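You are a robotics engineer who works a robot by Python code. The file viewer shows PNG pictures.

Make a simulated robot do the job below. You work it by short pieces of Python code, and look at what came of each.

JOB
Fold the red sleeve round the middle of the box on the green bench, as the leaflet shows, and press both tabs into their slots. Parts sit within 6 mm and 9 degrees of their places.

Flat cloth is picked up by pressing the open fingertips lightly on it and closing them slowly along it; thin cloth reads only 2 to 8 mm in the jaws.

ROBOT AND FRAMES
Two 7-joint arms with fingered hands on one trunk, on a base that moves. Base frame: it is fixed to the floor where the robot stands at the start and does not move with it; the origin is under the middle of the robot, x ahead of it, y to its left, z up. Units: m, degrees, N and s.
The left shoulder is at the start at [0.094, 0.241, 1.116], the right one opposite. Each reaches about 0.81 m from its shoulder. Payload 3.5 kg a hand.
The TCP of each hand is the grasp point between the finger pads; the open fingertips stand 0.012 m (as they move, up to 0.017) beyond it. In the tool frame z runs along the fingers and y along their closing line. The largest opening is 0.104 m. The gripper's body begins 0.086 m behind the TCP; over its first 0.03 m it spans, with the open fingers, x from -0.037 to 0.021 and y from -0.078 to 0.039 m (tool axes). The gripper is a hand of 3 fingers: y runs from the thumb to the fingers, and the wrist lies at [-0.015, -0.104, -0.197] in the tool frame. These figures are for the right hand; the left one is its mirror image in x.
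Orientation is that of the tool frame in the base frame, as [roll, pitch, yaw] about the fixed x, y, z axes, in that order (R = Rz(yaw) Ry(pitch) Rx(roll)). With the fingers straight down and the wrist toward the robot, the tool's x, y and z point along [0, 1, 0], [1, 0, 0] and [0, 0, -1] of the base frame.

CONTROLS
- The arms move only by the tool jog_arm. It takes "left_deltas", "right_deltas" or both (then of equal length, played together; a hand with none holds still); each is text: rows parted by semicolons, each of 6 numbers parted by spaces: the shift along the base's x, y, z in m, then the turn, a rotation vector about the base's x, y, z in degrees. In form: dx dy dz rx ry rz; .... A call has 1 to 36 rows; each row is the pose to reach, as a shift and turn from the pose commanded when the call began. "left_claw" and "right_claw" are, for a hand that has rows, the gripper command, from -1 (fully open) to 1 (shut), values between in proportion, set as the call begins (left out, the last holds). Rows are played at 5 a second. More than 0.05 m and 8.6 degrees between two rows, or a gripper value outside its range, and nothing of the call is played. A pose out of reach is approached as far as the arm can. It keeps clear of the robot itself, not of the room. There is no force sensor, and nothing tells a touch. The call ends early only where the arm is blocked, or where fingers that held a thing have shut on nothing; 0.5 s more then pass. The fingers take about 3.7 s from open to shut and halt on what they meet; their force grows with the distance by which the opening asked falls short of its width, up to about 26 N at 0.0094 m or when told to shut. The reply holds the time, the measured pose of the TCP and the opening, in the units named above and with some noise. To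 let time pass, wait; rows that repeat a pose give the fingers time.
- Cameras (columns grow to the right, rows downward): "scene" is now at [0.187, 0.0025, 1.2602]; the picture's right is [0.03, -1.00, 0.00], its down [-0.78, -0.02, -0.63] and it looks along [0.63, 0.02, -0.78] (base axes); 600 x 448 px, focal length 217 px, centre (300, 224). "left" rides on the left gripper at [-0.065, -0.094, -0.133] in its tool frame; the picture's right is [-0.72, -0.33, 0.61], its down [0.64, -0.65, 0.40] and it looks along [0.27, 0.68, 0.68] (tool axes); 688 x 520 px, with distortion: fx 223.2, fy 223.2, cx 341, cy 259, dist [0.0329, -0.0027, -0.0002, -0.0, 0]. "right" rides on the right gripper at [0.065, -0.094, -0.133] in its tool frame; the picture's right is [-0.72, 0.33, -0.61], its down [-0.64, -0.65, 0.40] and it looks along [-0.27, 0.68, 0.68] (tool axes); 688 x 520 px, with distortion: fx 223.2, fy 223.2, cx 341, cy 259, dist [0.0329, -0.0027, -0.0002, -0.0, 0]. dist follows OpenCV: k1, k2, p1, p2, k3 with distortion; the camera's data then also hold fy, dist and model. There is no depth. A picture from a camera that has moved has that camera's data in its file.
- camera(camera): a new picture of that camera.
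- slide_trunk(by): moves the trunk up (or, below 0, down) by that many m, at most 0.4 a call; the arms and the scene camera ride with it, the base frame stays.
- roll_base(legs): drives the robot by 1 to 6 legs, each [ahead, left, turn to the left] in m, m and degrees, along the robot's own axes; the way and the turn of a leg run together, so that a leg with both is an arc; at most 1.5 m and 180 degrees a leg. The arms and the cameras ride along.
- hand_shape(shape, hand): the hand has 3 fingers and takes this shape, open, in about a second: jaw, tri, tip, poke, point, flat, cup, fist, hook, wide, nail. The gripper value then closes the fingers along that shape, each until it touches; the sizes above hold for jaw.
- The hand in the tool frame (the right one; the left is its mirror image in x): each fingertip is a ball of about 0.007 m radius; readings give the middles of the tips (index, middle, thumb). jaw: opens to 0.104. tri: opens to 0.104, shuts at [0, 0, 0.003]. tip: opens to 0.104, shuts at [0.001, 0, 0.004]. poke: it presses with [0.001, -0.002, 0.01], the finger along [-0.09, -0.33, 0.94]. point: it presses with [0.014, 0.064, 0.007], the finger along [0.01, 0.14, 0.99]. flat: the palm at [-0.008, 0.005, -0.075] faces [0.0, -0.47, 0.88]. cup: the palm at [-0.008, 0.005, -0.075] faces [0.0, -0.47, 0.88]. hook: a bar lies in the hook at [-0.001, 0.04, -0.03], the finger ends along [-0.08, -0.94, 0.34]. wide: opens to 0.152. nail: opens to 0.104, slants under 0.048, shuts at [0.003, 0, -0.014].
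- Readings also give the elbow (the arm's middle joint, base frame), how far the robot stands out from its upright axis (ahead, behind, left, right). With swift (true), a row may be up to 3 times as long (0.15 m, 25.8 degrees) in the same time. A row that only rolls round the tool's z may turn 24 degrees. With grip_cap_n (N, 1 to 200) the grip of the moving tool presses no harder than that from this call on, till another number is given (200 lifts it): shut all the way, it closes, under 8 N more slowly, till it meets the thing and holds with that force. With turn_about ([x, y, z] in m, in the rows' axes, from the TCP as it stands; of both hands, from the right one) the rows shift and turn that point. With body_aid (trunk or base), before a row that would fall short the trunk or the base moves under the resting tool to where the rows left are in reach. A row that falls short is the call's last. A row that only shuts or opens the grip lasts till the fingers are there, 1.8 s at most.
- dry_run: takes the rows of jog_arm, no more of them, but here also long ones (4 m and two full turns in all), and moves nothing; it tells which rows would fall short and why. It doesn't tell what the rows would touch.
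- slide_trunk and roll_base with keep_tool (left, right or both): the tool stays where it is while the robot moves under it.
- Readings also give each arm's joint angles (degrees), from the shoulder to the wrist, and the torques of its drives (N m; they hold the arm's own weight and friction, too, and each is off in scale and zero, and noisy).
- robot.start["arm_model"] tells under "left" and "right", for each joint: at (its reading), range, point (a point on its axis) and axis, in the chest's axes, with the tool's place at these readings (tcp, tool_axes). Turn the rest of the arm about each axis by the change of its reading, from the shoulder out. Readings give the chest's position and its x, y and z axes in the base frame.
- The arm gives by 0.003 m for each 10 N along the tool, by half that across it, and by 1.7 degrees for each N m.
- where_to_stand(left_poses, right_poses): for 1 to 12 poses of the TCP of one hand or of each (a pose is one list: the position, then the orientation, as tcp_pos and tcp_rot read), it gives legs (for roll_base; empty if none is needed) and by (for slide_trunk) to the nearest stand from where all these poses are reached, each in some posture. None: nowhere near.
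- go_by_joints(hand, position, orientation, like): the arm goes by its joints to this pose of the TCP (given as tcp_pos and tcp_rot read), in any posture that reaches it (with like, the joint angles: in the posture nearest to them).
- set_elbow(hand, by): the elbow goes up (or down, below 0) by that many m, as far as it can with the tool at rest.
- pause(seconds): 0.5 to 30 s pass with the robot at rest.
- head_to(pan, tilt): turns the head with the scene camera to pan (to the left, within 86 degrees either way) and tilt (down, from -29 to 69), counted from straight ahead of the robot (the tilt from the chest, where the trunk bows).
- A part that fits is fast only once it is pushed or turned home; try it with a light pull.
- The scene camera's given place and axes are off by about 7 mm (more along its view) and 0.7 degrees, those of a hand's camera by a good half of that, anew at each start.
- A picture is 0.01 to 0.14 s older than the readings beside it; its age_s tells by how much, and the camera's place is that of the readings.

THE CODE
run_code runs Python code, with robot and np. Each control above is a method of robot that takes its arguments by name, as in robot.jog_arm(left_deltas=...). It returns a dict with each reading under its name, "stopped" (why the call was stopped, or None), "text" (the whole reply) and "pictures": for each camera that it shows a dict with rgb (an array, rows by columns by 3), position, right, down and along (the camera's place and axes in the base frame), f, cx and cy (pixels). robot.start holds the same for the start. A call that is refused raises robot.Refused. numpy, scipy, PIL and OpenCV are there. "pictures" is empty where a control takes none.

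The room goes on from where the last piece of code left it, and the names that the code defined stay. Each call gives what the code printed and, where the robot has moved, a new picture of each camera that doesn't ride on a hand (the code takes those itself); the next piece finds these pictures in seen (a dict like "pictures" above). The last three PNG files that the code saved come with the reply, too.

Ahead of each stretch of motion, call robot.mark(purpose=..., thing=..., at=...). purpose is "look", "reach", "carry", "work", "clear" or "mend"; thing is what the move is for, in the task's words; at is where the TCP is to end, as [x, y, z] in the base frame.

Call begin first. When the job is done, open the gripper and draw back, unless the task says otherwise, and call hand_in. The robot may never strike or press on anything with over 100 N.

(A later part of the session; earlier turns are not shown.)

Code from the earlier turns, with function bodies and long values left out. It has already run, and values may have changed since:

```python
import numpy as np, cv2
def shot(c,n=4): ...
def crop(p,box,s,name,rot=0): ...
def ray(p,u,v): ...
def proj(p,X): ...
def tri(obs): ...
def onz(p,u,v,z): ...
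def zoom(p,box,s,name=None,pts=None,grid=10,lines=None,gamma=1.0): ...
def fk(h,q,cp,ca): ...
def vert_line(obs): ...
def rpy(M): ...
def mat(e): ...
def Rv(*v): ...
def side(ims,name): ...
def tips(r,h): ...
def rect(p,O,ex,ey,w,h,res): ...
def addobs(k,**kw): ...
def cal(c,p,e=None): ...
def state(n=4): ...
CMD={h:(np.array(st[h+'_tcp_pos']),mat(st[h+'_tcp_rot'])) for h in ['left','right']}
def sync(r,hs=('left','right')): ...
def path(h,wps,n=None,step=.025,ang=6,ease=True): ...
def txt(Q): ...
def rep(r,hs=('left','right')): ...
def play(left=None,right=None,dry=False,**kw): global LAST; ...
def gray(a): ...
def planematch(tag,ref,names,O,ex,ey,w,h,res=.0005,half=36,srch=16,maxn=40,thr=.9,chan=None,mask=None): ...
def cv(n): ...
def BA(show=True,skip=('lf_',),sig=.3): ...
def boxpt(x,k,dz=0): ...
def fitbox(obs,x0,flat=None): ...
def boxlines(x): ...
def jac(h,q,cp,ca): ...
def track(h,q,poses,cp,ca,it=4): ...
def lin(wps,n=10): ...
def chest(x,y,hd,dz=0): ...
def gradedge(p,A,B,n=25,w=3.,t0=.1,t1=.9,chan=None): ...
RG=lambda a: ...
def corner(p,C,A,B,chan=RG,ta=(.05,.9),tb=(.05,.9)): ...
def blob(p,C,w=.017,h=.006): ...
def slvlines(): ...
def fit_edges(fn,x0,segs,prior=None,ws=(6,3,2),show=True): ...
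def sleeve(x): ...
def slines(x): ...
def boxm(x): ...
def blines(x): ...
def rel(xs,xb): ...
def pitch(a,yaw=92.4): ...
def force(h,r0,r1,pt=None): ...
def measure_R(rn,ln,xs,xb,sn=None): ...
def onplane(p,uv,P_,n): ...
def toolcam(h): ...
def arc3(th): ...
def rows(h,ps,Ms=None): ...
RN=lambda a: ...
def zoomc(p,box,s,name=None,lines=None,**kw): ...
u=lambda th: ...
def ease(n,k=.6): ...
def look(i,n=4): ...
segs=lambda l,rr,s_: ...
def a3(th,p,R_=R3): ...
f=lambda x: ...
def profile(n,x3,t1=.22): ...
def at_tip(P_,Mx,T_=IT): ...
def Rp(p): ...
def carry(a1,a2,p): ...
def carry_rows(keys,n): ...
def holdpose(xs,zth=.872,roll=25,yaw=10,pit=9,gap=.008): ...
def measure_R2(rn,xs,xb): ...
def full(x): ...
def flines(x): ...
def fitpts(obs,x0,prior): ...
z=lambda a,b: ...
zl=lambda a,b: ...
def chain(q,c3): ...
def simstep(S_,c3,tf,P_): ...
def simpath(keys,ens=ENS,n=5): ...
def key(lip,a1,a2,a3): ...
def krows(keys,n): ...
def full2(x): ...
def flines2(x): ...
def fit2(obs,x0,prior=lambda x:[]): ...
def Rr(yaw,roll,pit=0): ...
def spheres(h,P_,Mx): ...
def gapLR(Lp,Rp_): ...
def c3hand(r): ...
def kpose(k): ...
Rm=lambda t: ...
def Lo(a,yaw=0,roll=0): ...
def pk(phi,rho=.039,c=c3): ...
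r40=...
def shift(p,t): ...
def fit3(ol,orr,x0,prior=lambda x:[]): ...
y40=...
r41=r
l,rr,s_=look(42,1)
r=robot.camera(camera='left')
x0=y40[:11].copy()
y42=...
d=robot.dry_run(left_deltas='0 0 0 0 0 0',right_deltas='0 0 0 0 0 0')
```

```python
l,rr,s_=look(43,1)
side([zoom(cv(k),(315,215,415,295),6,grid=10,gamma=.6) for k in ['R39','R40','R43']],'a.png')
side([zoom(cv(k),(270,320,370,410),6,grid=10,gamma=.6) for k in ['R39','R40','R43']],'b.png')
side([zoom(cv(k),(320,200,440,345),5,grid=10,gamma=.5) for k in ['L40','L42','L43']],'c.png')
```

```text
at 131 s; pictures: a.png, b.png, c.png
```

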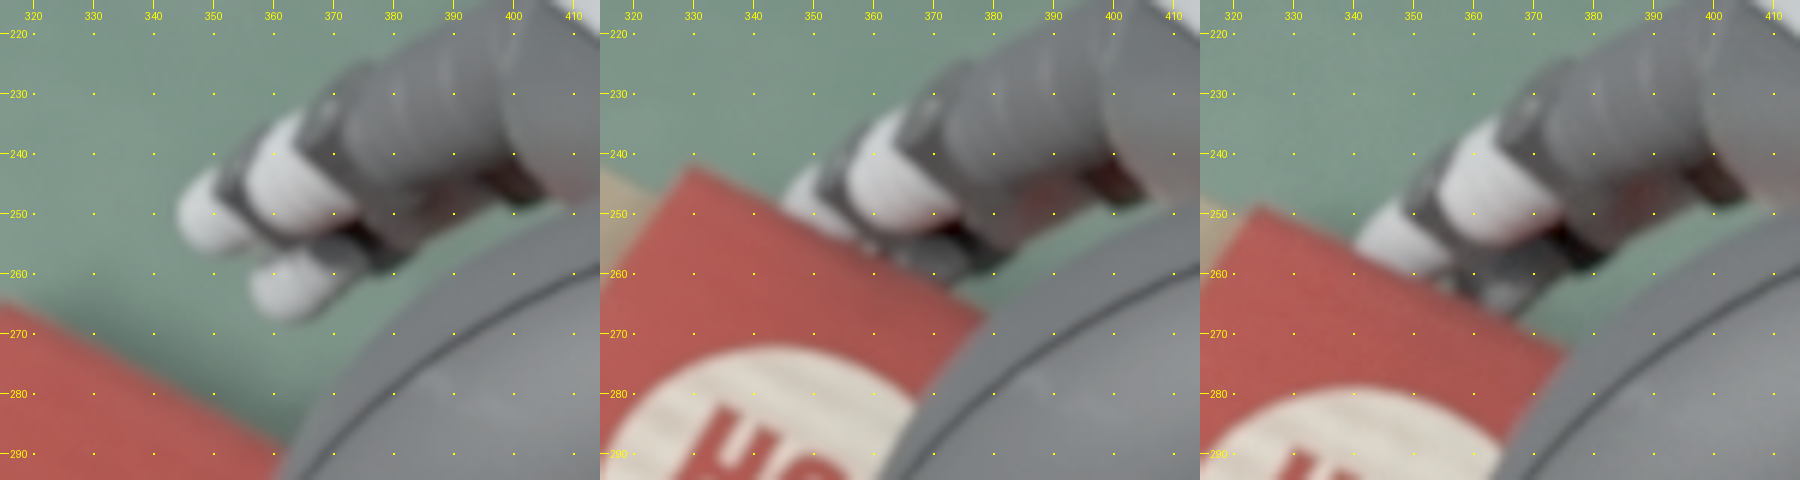

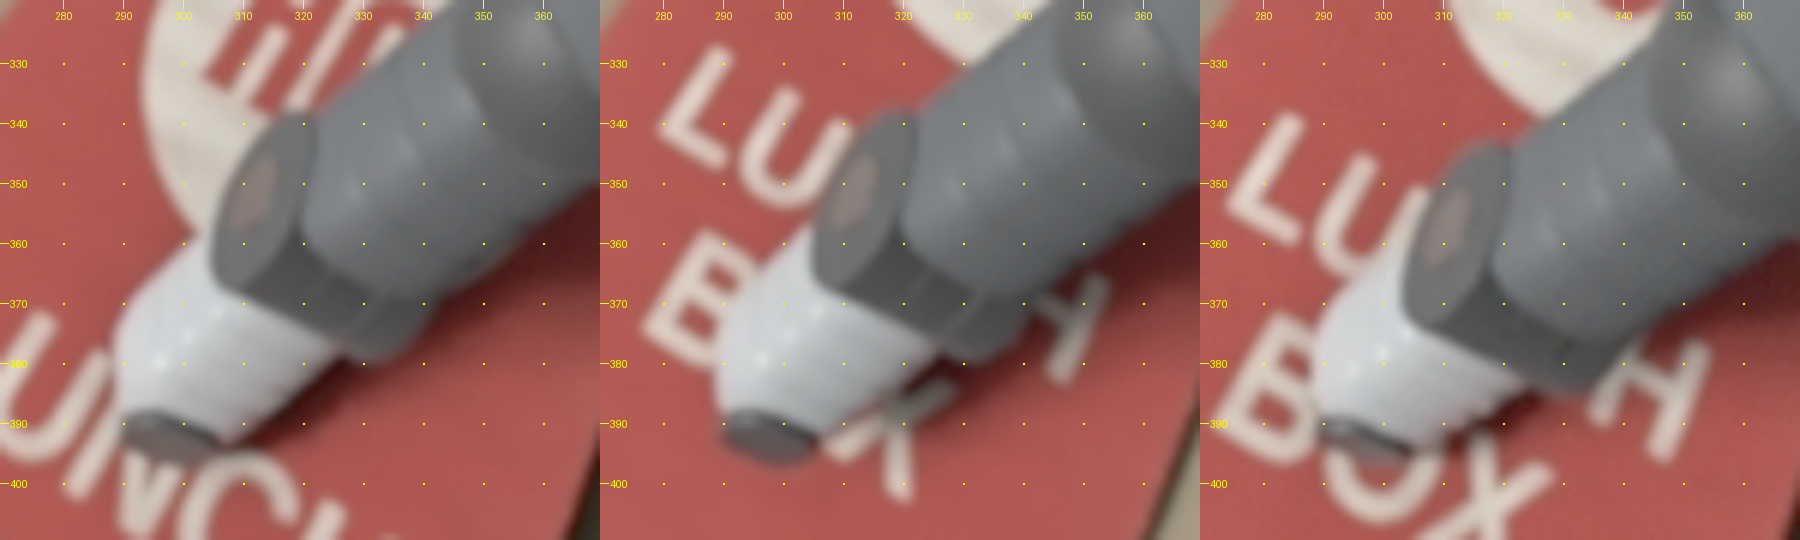

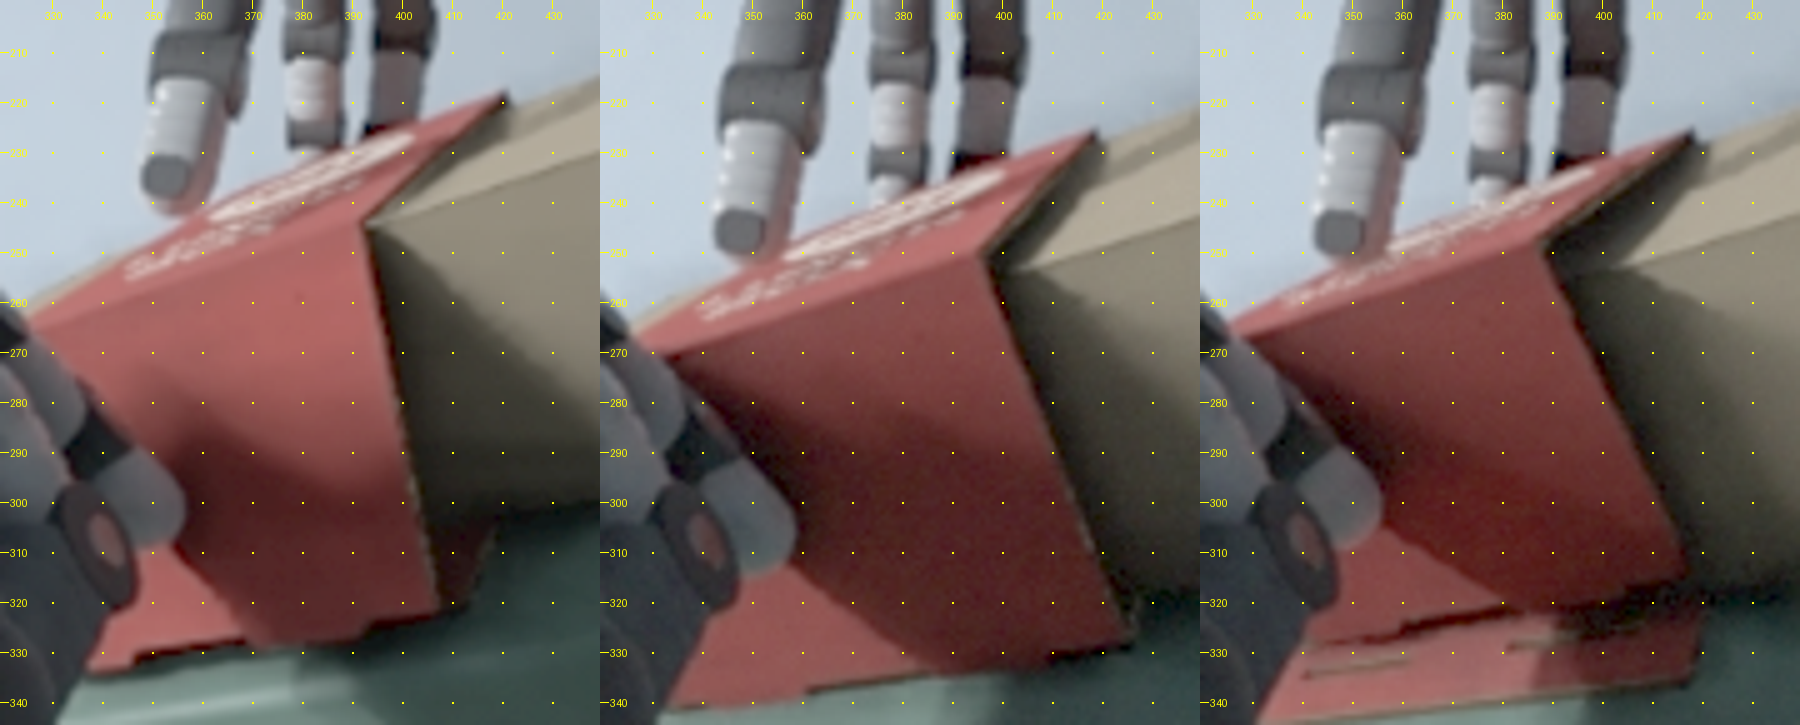

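```python
l,rr,s_=look(44,1)
d=robot.dry_run(left_deltas='0 0 0 0 0 0',right_deltas='0 0 0 0 0 0'); print(d['text'])
zoom(l,(320,290,440,355),11,'a.png',grid=10,gamma=.45)
zoom(l,(290,190,500,360),6,'b.png',grid=10,gamma=.5)
zoom(rr,(120,200,480,520),3.5,'c.png',grid=20,gamma=.6)
```

```text
every row is in reach
left fingertips at the last pose, as now bent (base frame): [[0.52, -0.155, 0.835], [0.477, -0.147, 0.862], [0.486, -0.16, 0.863]]
right fingertips at the last pose, as now bent (base frame): [[0.665, -0.132, 0.852], [0.674, -0.147, 0.844], [0.558, -0.153, 0.872]]
at 131 s; pictures: scene, a.png, b.png, c.png
```

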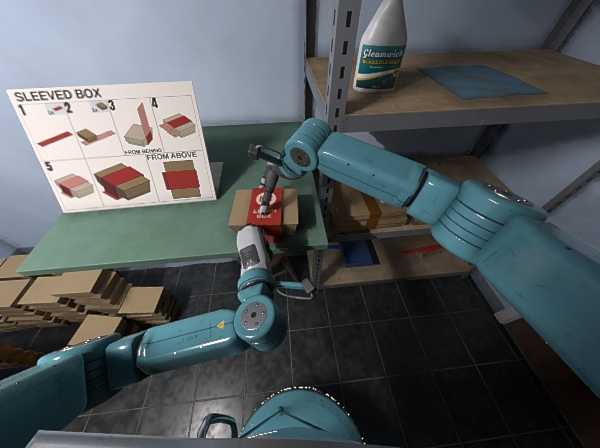

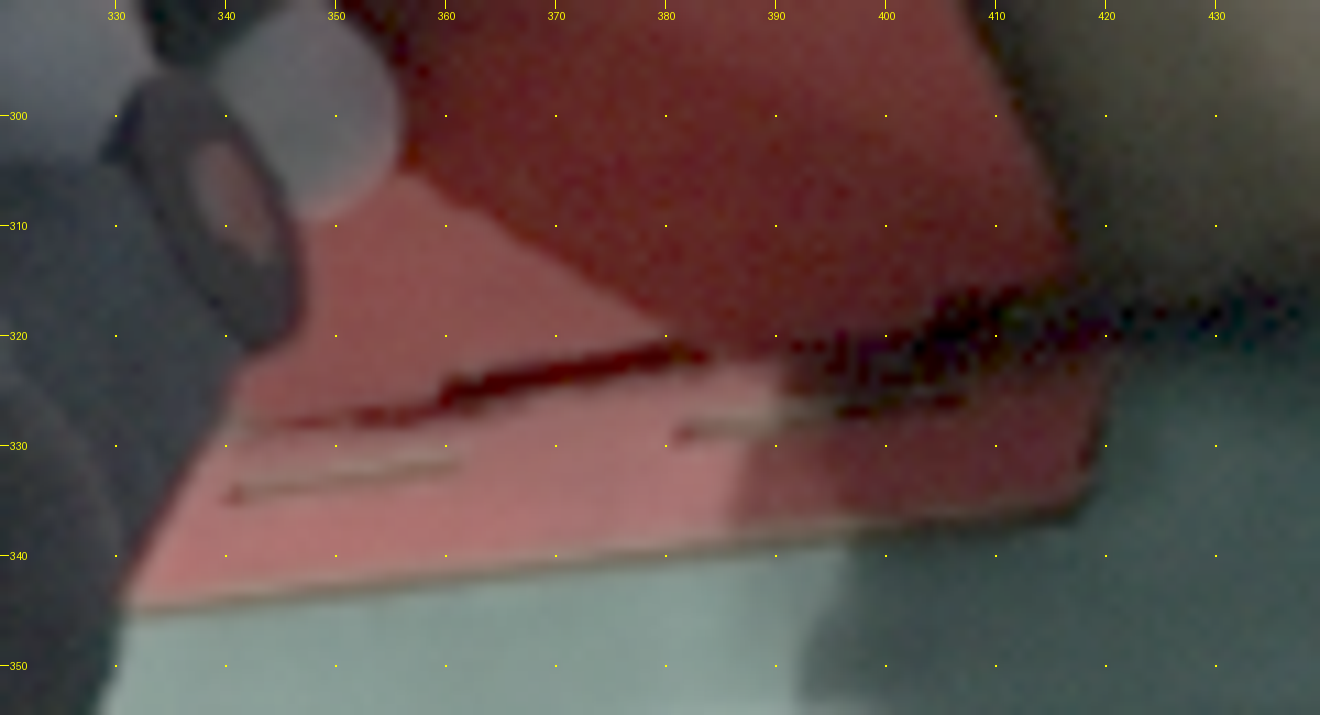

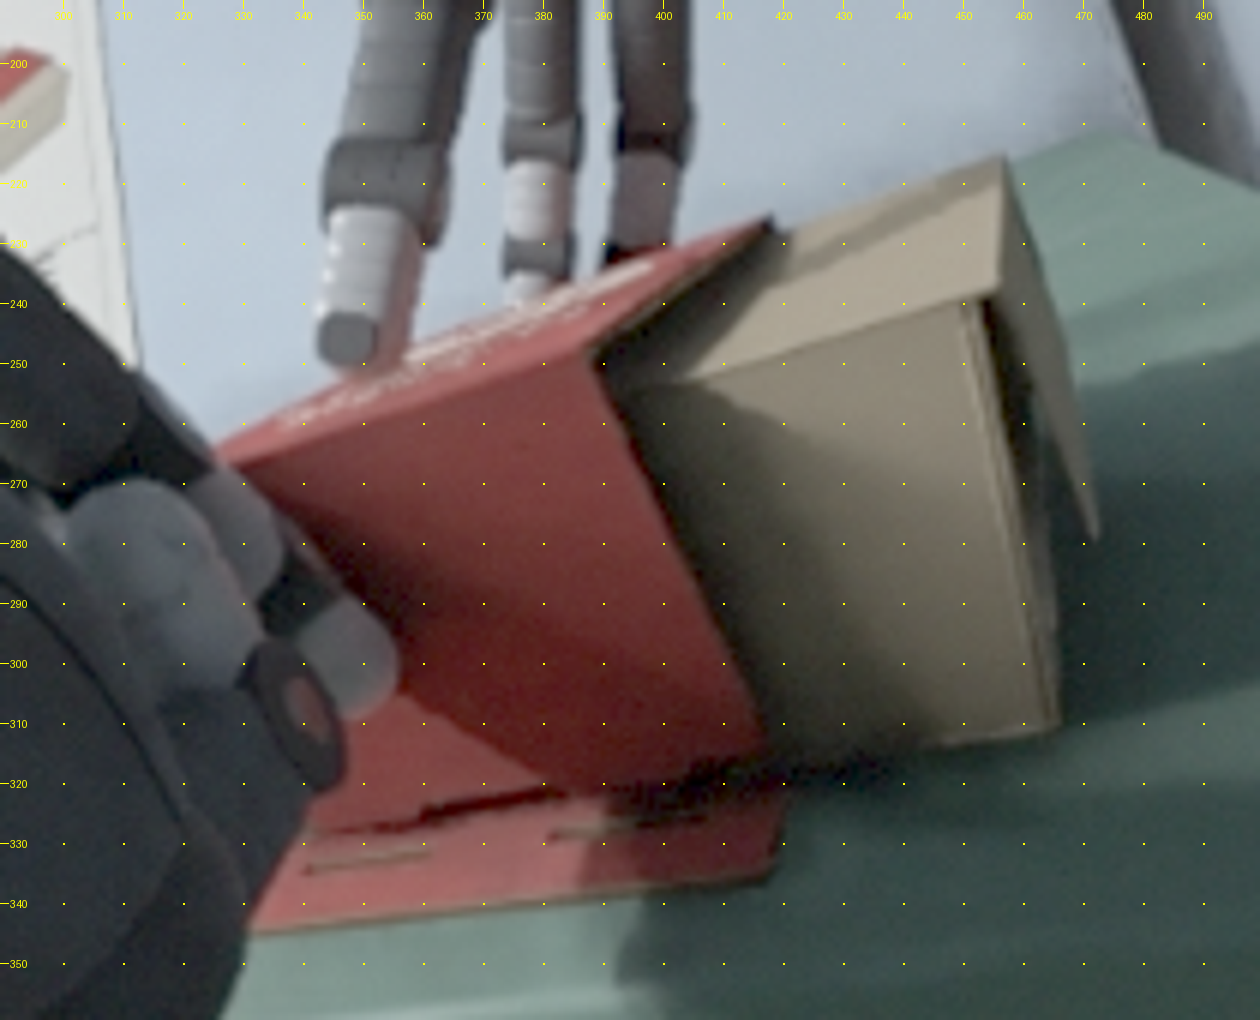

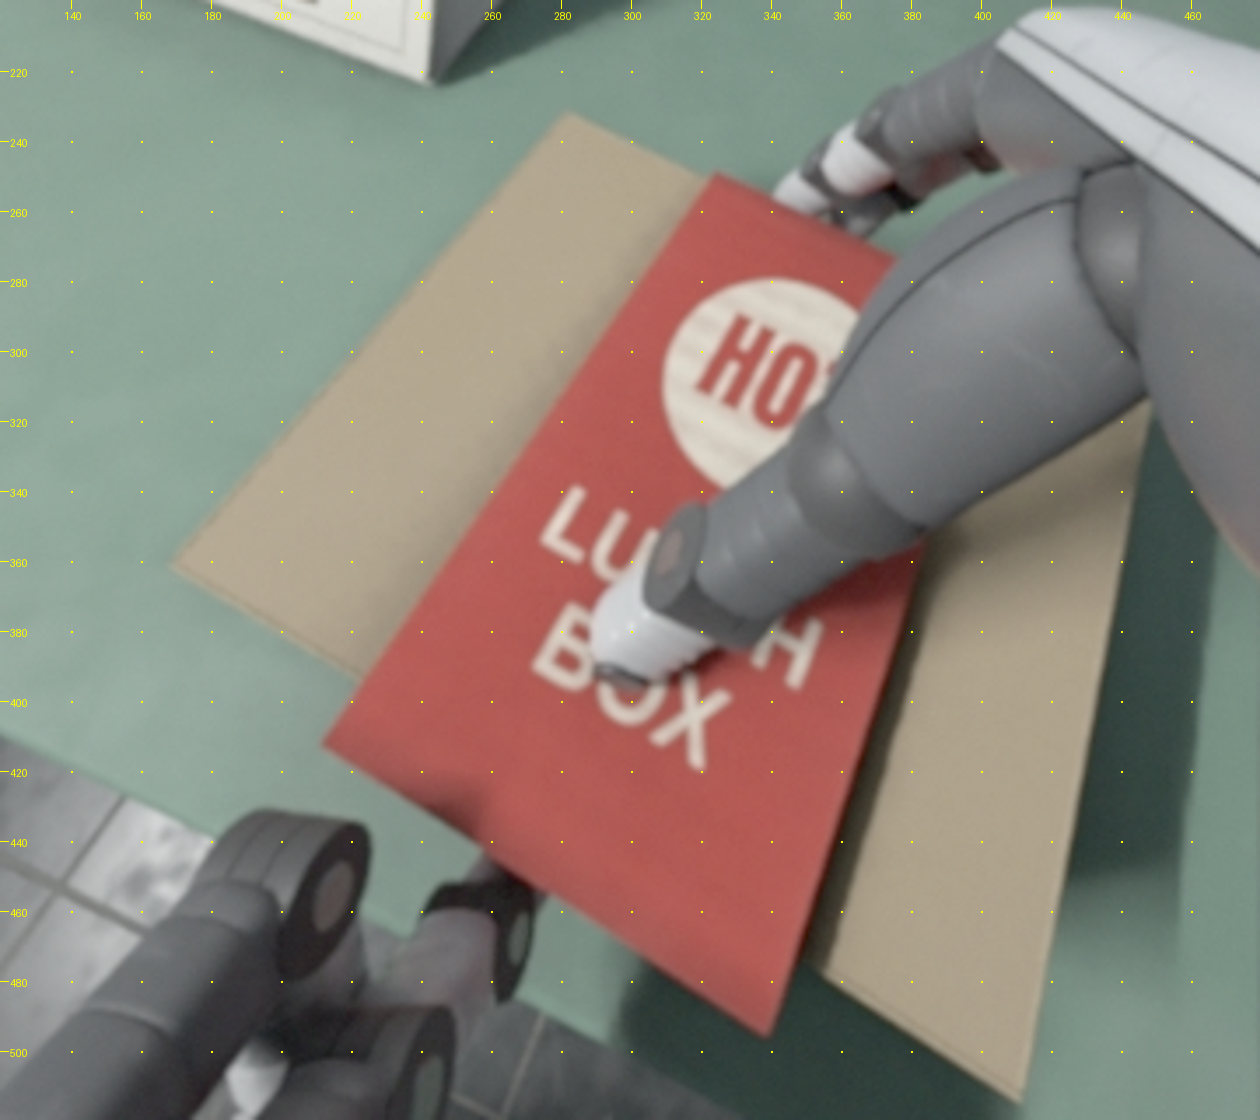

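```python
l,rr,s_=look(44,8)
x0=y42[:11].copy(); x0[0]=.512; x0[4:8]=95,82,100,-3
y44=fit3([('c2R',(417.5,225)),('c3R',(386.7,248)),('fR',(418,314.5)),('nR',(417.3,334.7)),('NR',(455.3,237.8)),('FR',(456.3,214.8))],
 [('c3L',(211,411.5)),('c3R',(339,496.3)),('NL',(167,361.5)),('FL',(281.5,231.3)),('c2L',(323.8,248.3)),('NR',(411.5,514.5))],x0)
zoom(l,(320,290,440,355),11,'a.png',grid=10,gamma=.4)
zoomc(shift(l,y44[11:]),(290,190,500,360),6,'b.png',lines=flines2(y44[:11]),grid=10,gamma=.5)
```

```text
[ 1.3  0.9 -0.4 -0.  -0.2 -0.   0.3  0.2 -0.4 -0.6 -0.  -0.  -0.3  1.  -0.2 -0.9  0.2  0.1 -0.1 -0.3  0.5 -0.2  0.   0.2  0.7 -0.  -0.2 -0.4  0.2]
[  0.5164  -0.1583   3.1934   0.3399  97.8559  79.5777 102.0532  -4.1399   1.9847   0.0681  -0.0064  -1.0103  -1.833    1.098 ]
{'n': [0.5164, -0.1583, 0.8032], 's': [0.5306, -0.1575, 0.8033], 'c1': [0.6662, -0.15, 0.8041], 'c2': [0.6581, -0.1504, 0.8605], 'c3': [0.5232, -0.158, 0.8658], 'f': [0.5328, -0.1574, 0.8098], 'bc': [0.5937, -0.152, 0.8575]}
at 131 s; pictures: a.png, b.png
```

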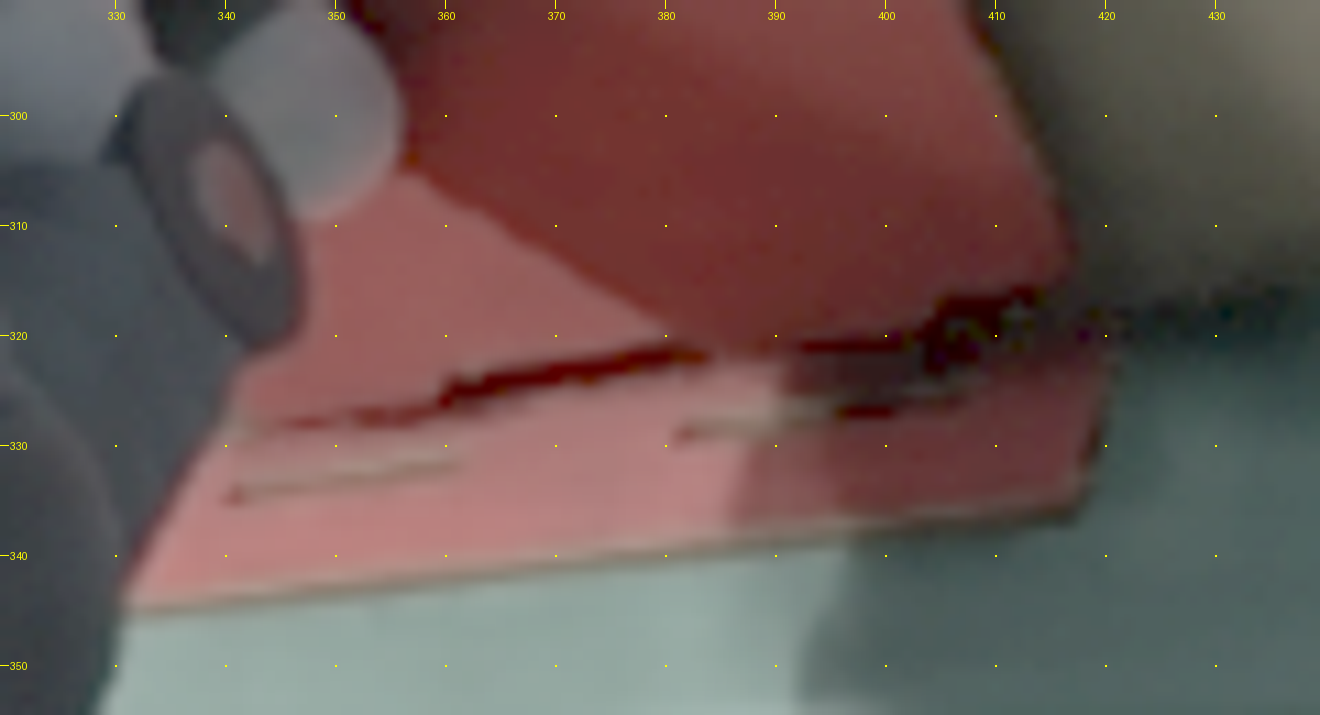

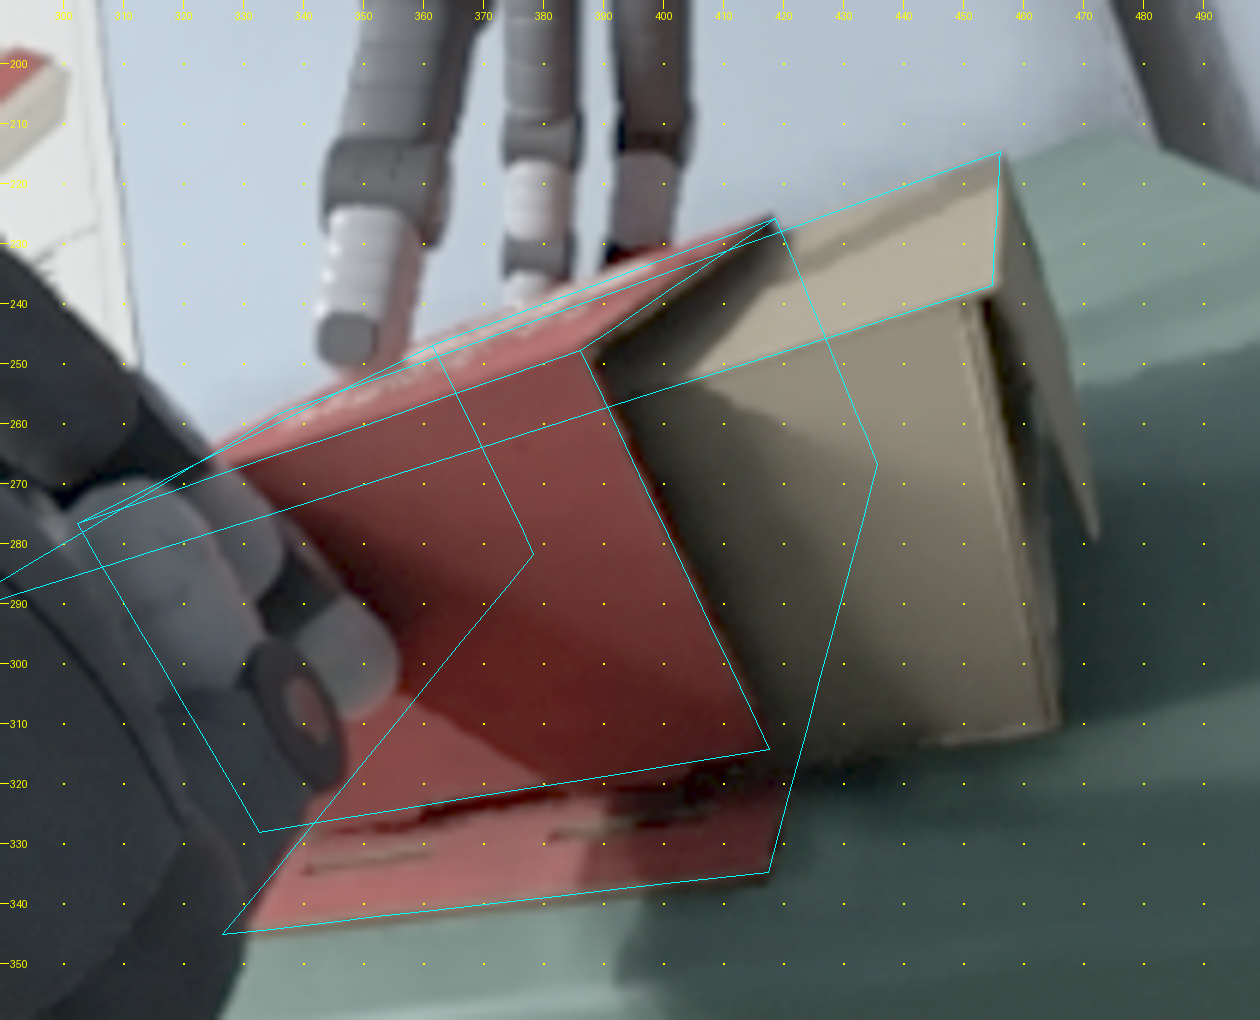

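```python
d_=full2(y44[:11])['d']
t=np.array([.2,.55,.85,1])[:,None]
QR=t*np.r_[d_*.0065+[0,0,-.001],0,0,0]; QL=t*np.r_[d_*.0016+[0,0,-.001],0,0,0]
robot.mark(purpose='work',thing='tabs, lined up over their slots',at=list(CMD['right'][0]+QR[-1,:3]))
r=play(left=QL,right=QR); r45=r
print(tips(r,'left').round(4),tips(r,'right').round(4))
l,rr,s_=look(45,1)
zoom(l,(320,290,440,355),11,'a.png',grid=10,gamma=.45)
zoom(l,(290,190,500,360),6,'b.png',grid=10,gamma=.5)
zoom(rr,(120,200,480,520),3.5,'c.png',grid=20,gamma=.6)
```

```text
t 132.0 stopped None base [0.0203, -0.2591, 0.1] chest [0.0944, -0.259, 1.1195]
left [0.5194, -0.1534, 0.8362] [134.9, 19.8, 109.8] w 0.0 err mm [ 0.7 -1.3  2. ]
  q [34.2, 23.5, -71.5, 120.0, -54.5, -96.6, 97.8] tau [6.79, -1.15, 4.84, 5.72, -1.05, 0.21, 0.07] elbow [0.2345, 0.079, 0.8522] tips [[-0.002, 0.0014, 0.0026], [0.0087, -0.0038, -0.0476], [-0.0052, -0.002, -0.0404]]
right [0.6229, -0.1449, 0.863] [-168.2, -27.6, 92.2] w 0.1005 err mm [0.4 1.6 2.9]
  q [83.8, 3.0, -74.4, 67.1, 58.3, -60.2, 66.3] tau [14.79, -1.55, 5.1, 2.34, -0.22, 0.59, 0.05] elbow [0.4026, -0.4857, 1.0288] tips [[0.0061, 0.0502, 0.005], [-0.0109, 0.0595, 0.0044], [0.0001, -0.0599, 0.0017]]
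[[ 0.5228 -0.1545  0.8361]
 [ 0.4788 -0.1482  0.8623]
 [ 0.4897 -0.1595  0.8635]] [[ 0.6705 -0.1306  0.8524]
 [ 0.6803 -0.1447  0.8434]
 [ 0.5641 -0.152   0.8724]]
at 132 s; pictures: scene, a.png, b.png, c.png
```

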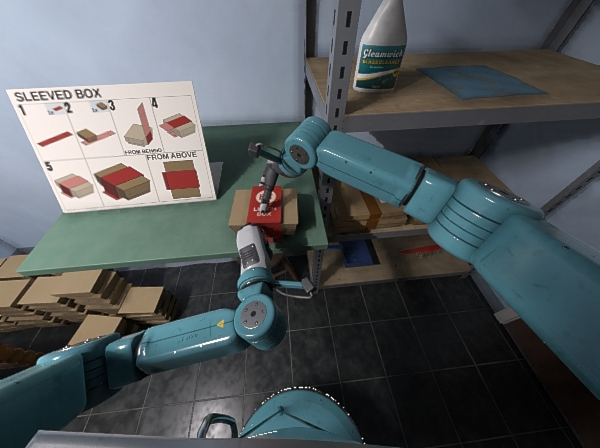

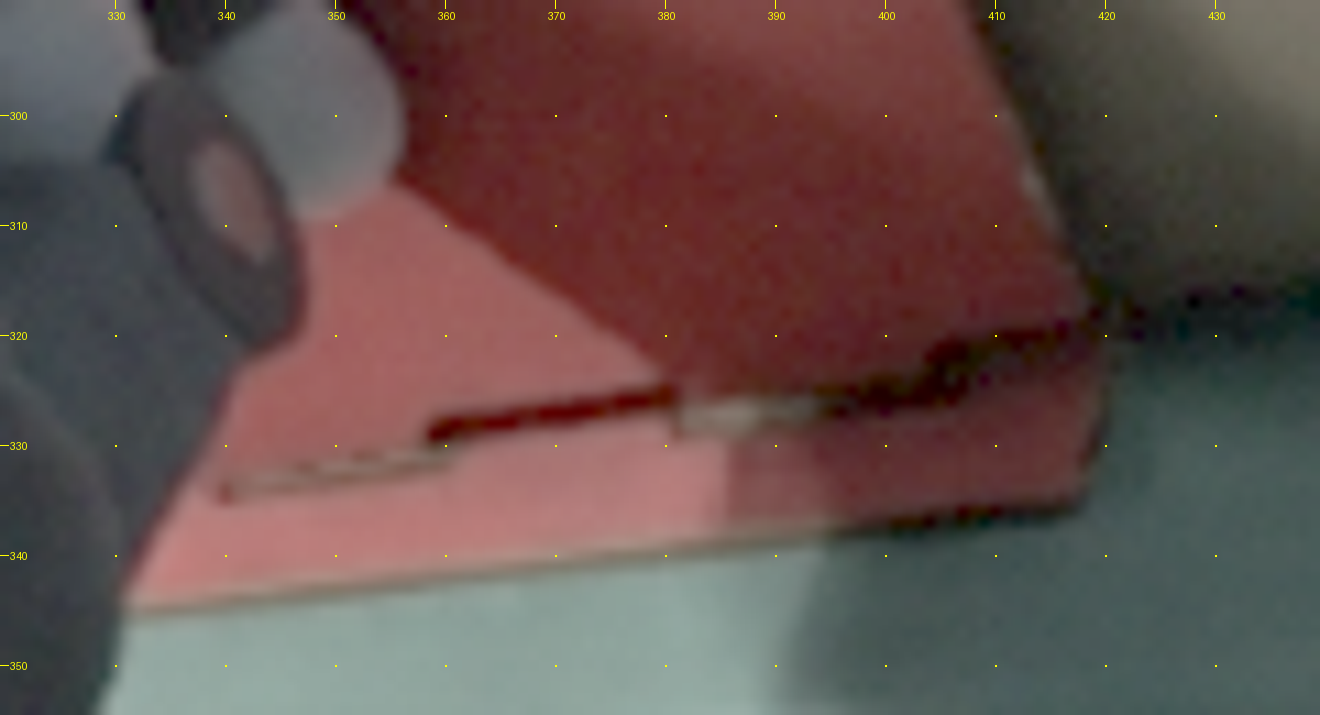

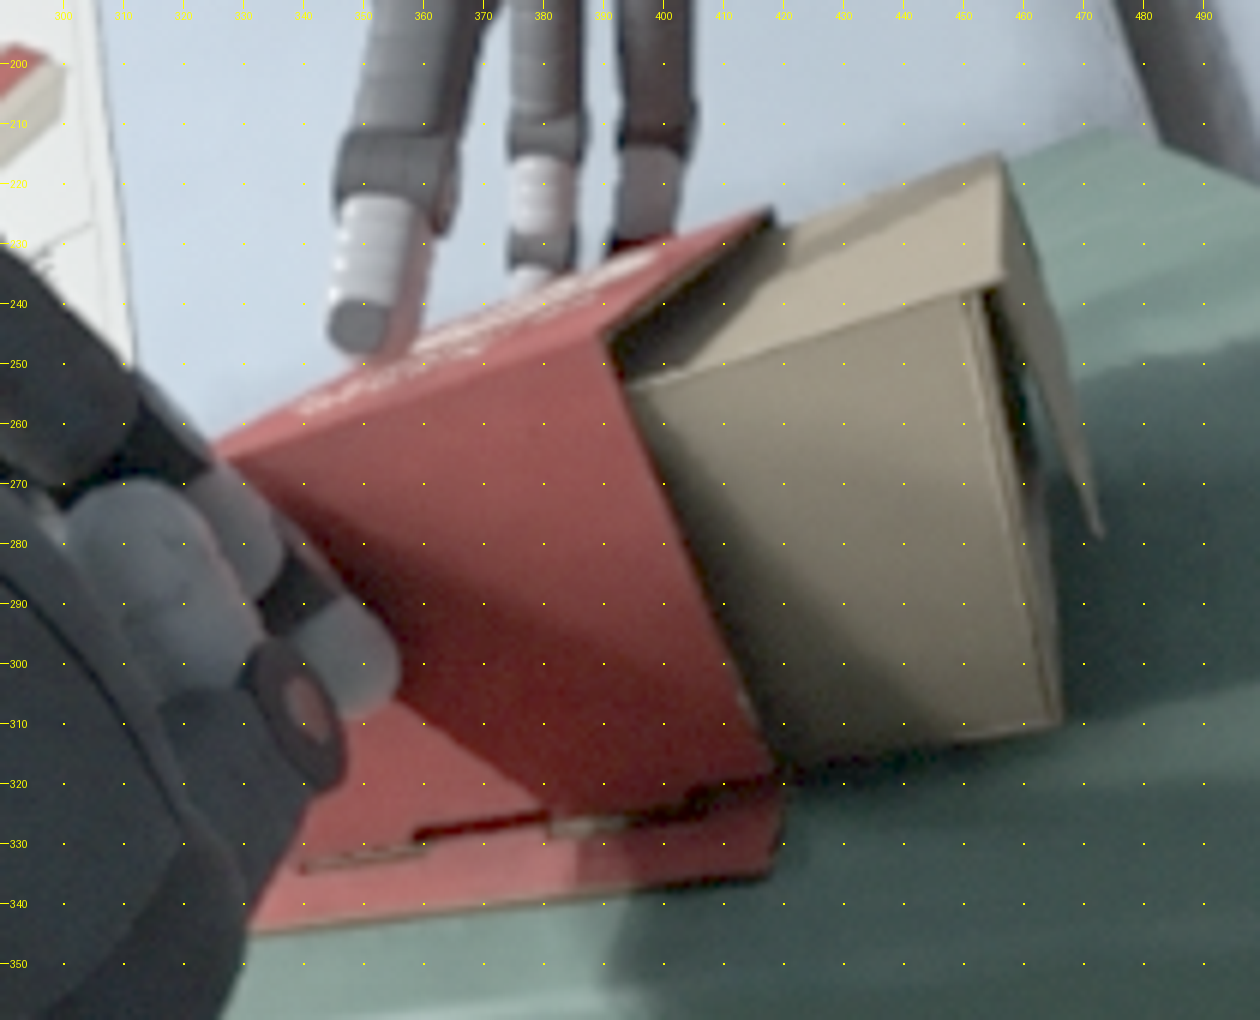

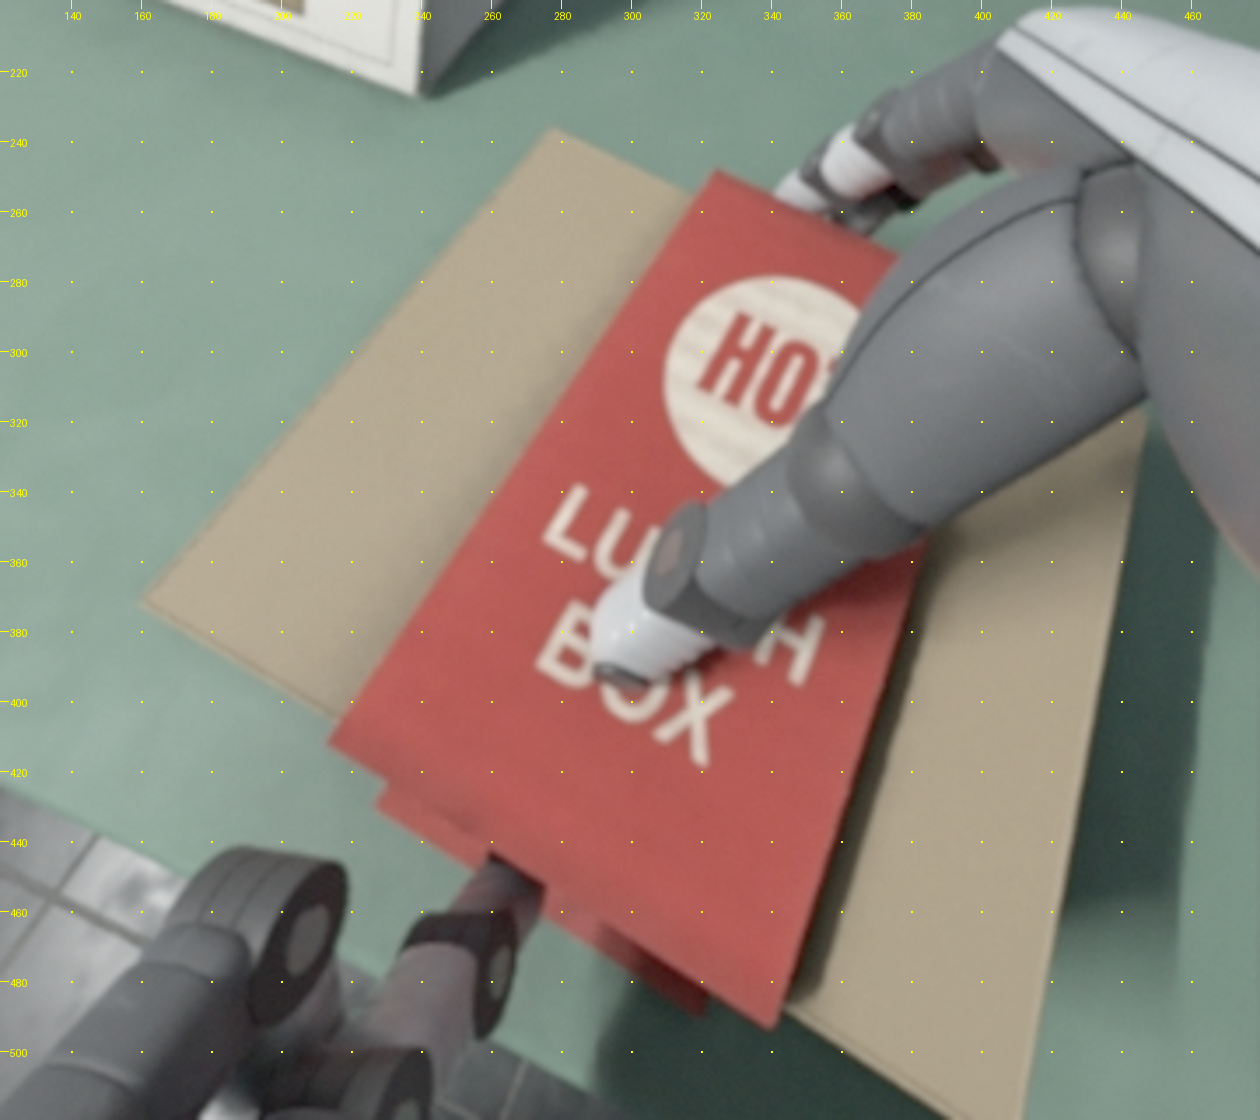

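```python
l,rr,s_=look(45,8)
x0=y44[:11].copy(); x0[4:8]=91,87,92,-4
y45=fit3([('c2R',(417.8,223.5)),('c3R',(389,245)),('fR',(418.5,318.5)),('nR',(417.7,334.7)),('NR',(456,236.3)),('FR',(456,214.3))],
 [('c3L',(212.5,411.3)),('c3R',(341,493.7)),('NL',(158.5,371.3)),('FL',(277,235.5)),('c2L',(324,247.5)),('nL',(226,429.5)),('nR',(320.5,490))],x0)
Mm=full2(y45[:11]); l2=shift(l,y45[11:])
sl=[[Mm['s']+a*Mm['d']+(c+b)*Mm['e'] for a,b in [(-.002,-.011),(.002,-.011),(.002,.011),(-.002,.011),(-.002,-.011)]] for c in (-.02,.02)]
tb=[[Mm['f']+a*Mm['U'][3]+(c+b)*Mm['e'] for a,b in [(0,-.0095),(.0025,-.0095),(.0025,.0095),(0,.0095)]] for c in (-.02,.02)]
zoom(l,(325,305,430,350),13,'a.png',grid=10,gamma=.4)
zoomc(l2,(325,305,430,350),13,'b.png',lines=flines2(y45[:11])+sl+tb,grid=10,gamma=.4)
```

```text
[ 1.3  0.7  0.   0.2 -0.6 -0.2  0.3  0.3 -0.6 -0.6  0.2 -0.1 -0.3  0.6 -0.4 -0.6  0.1  0.4  0.2 -0.3  0.2 -0.4  0.5  0.3  0.  -0.1  0.4  0.1  0.1 -0.2  0.2]
[ 0.5189 -0.1587  3.5568  0.2    91.1176 86.7495 91.2577 -3.9433  2.111  -0.0431  0.1145  0.6296 -1.0353  0.9785]
{'n': [0.5189, -0.1587, 0.8033], 's': [0.5331, -0.1578, 0.8034], 'c1': [0.6686, -0.1494, 0.8038], 'c2': [0.6673, -0.1495, 0.8608], 'c3': [0.5325, -0.1579, 0.8654], 'f': [0.5318, -0.1579, 0.8086], 'bc': [0.5965, -0.1518, 0.8574]}
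at 132 s; pictures: a.png, b.png
```

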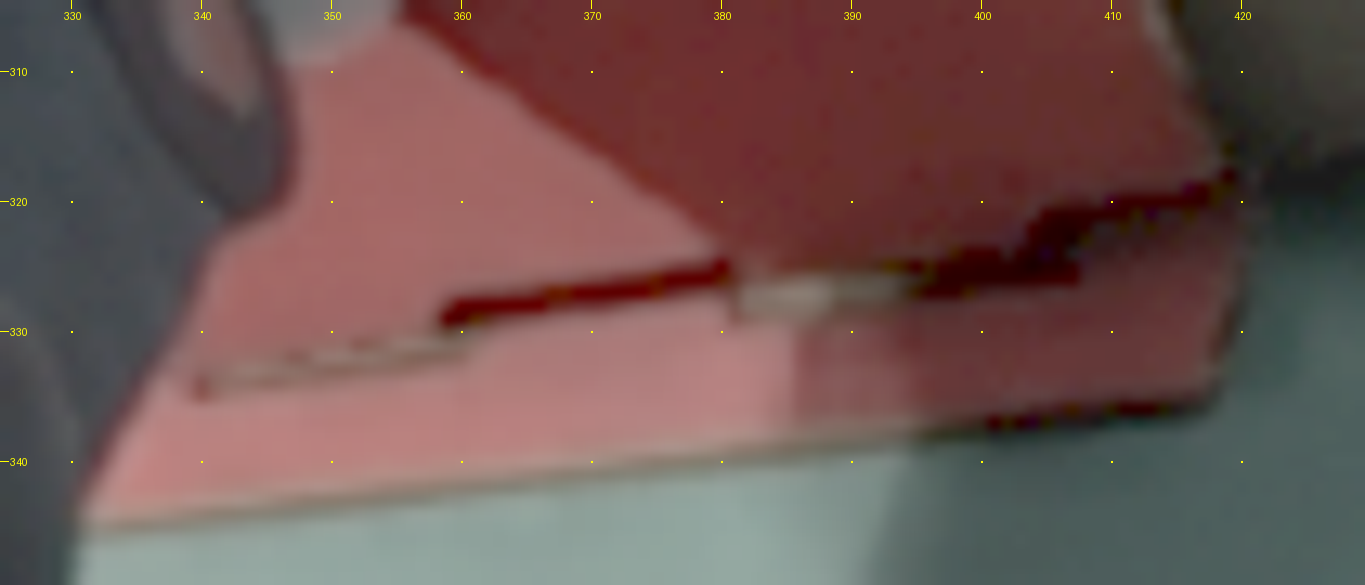

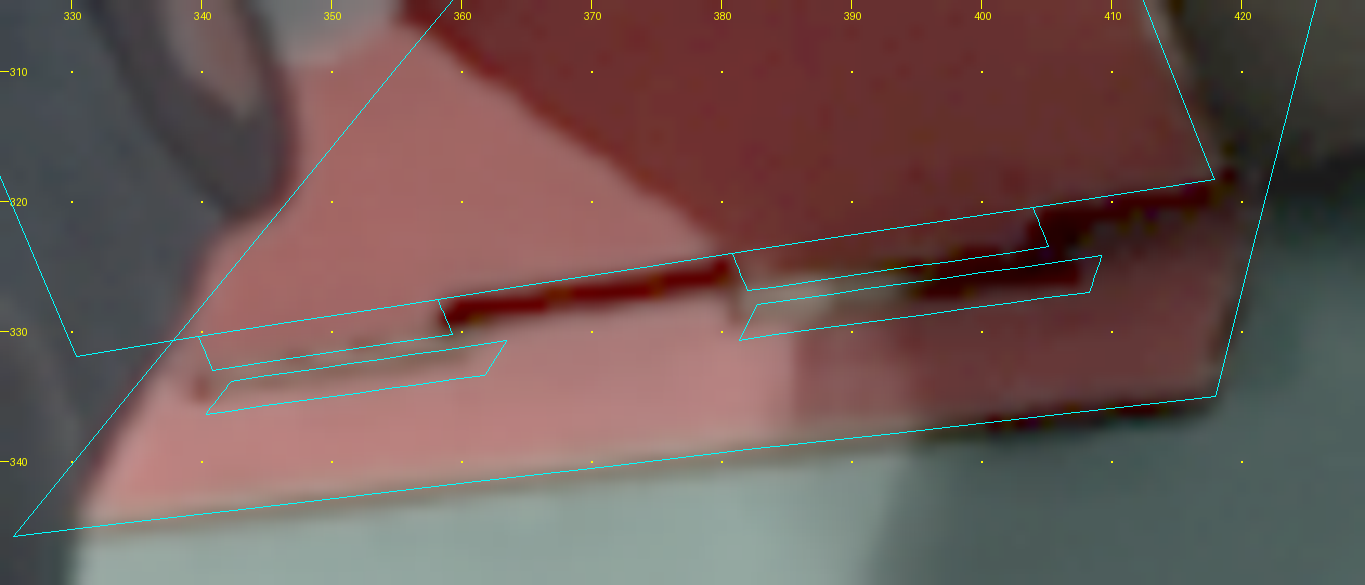

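```python
t=np.array([.2,.5,.8,1])[:,None]
QR=t*np.r_[0,0,-.0065,0,0,0]; QL=t*np.r_[0,0,-.003,0,0,0]
robot.mark(purpose='work',thing='both tabs, pressed into their slots',at=list(CMD['right'][0]+QR[-1,:3]))
r=play(left=QL,right=QR); r46=r
print(tips(r,'left').round(4),tips(r,'right').round(4),force('right',r45,r,tips(r,'right')[2]))
l,rr,s_=look(46,1)
zoom(l,(320,290,440,355),11,'a.png',grid=10,gamma=.45)
zoom(l,(290,190,500,360),6,'b.png',grid=10,gamma=.5)
zoom(rr,(120,200,480,520),3.5,'c.png',grid=20,gamma=.6)
```

```text
t 133.4 stopped None base [0.0202, -0.2591, 0.1] chest [0.0943, -0.2591, 1.1195]
left [0.5174, -0.1539, 0.831] [134.9, 19.9, 109.6] w 0.0 err mm [-1.3 -1.8 -0.2]
  q [33.9, 23.5, -71.6, 119.5, -54.8, -96.3, 98.3] tau [6.17, -0.66, 4.57, 6.03, -1.2, 0.14, -0.03] elbow [0.2339, 0.0793, 0.8496] tips [[-0.0023, 0.0016, 0.0029], [0.0087, -0.0038, -0.0476], [-0.0052, -0.002, -0.0404]]
right [0.6237, -0.1456, 0.8569] [-168.0, -27.5, 92.1] w 0.1037 err mm [1.2 0.9 3.3]
  q [83.3, 2.9, -74.5, 66.5, 58.2, -59.7, 65.9] tau [13.96, -2.51, 4.7, 1.37, -0.13, 0.34, -0.09] elbow [0.4049, -0.4858, 1.0274] tips [[0.0056, 0.0581, 0.0032], [-0.0109, 0.0595, 0.0044], [0.0006, -0.0604, 0.0021]]
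[[ 0.5212 -0.1552  0.8309]
 [ 0.4768 -0.1485  0.8571]
 [ 0.4877 -0.1599  0.8583]] [[ 0.6794 -0.1316  0.846 ]
 [ 0.681  -0.1455  0.8371]
 [ 0.5644 -0.1521  0.8665]] [0.9 0.2 1.7]
at 133 s; pictures: scene, a.png, b.png, c.png
```

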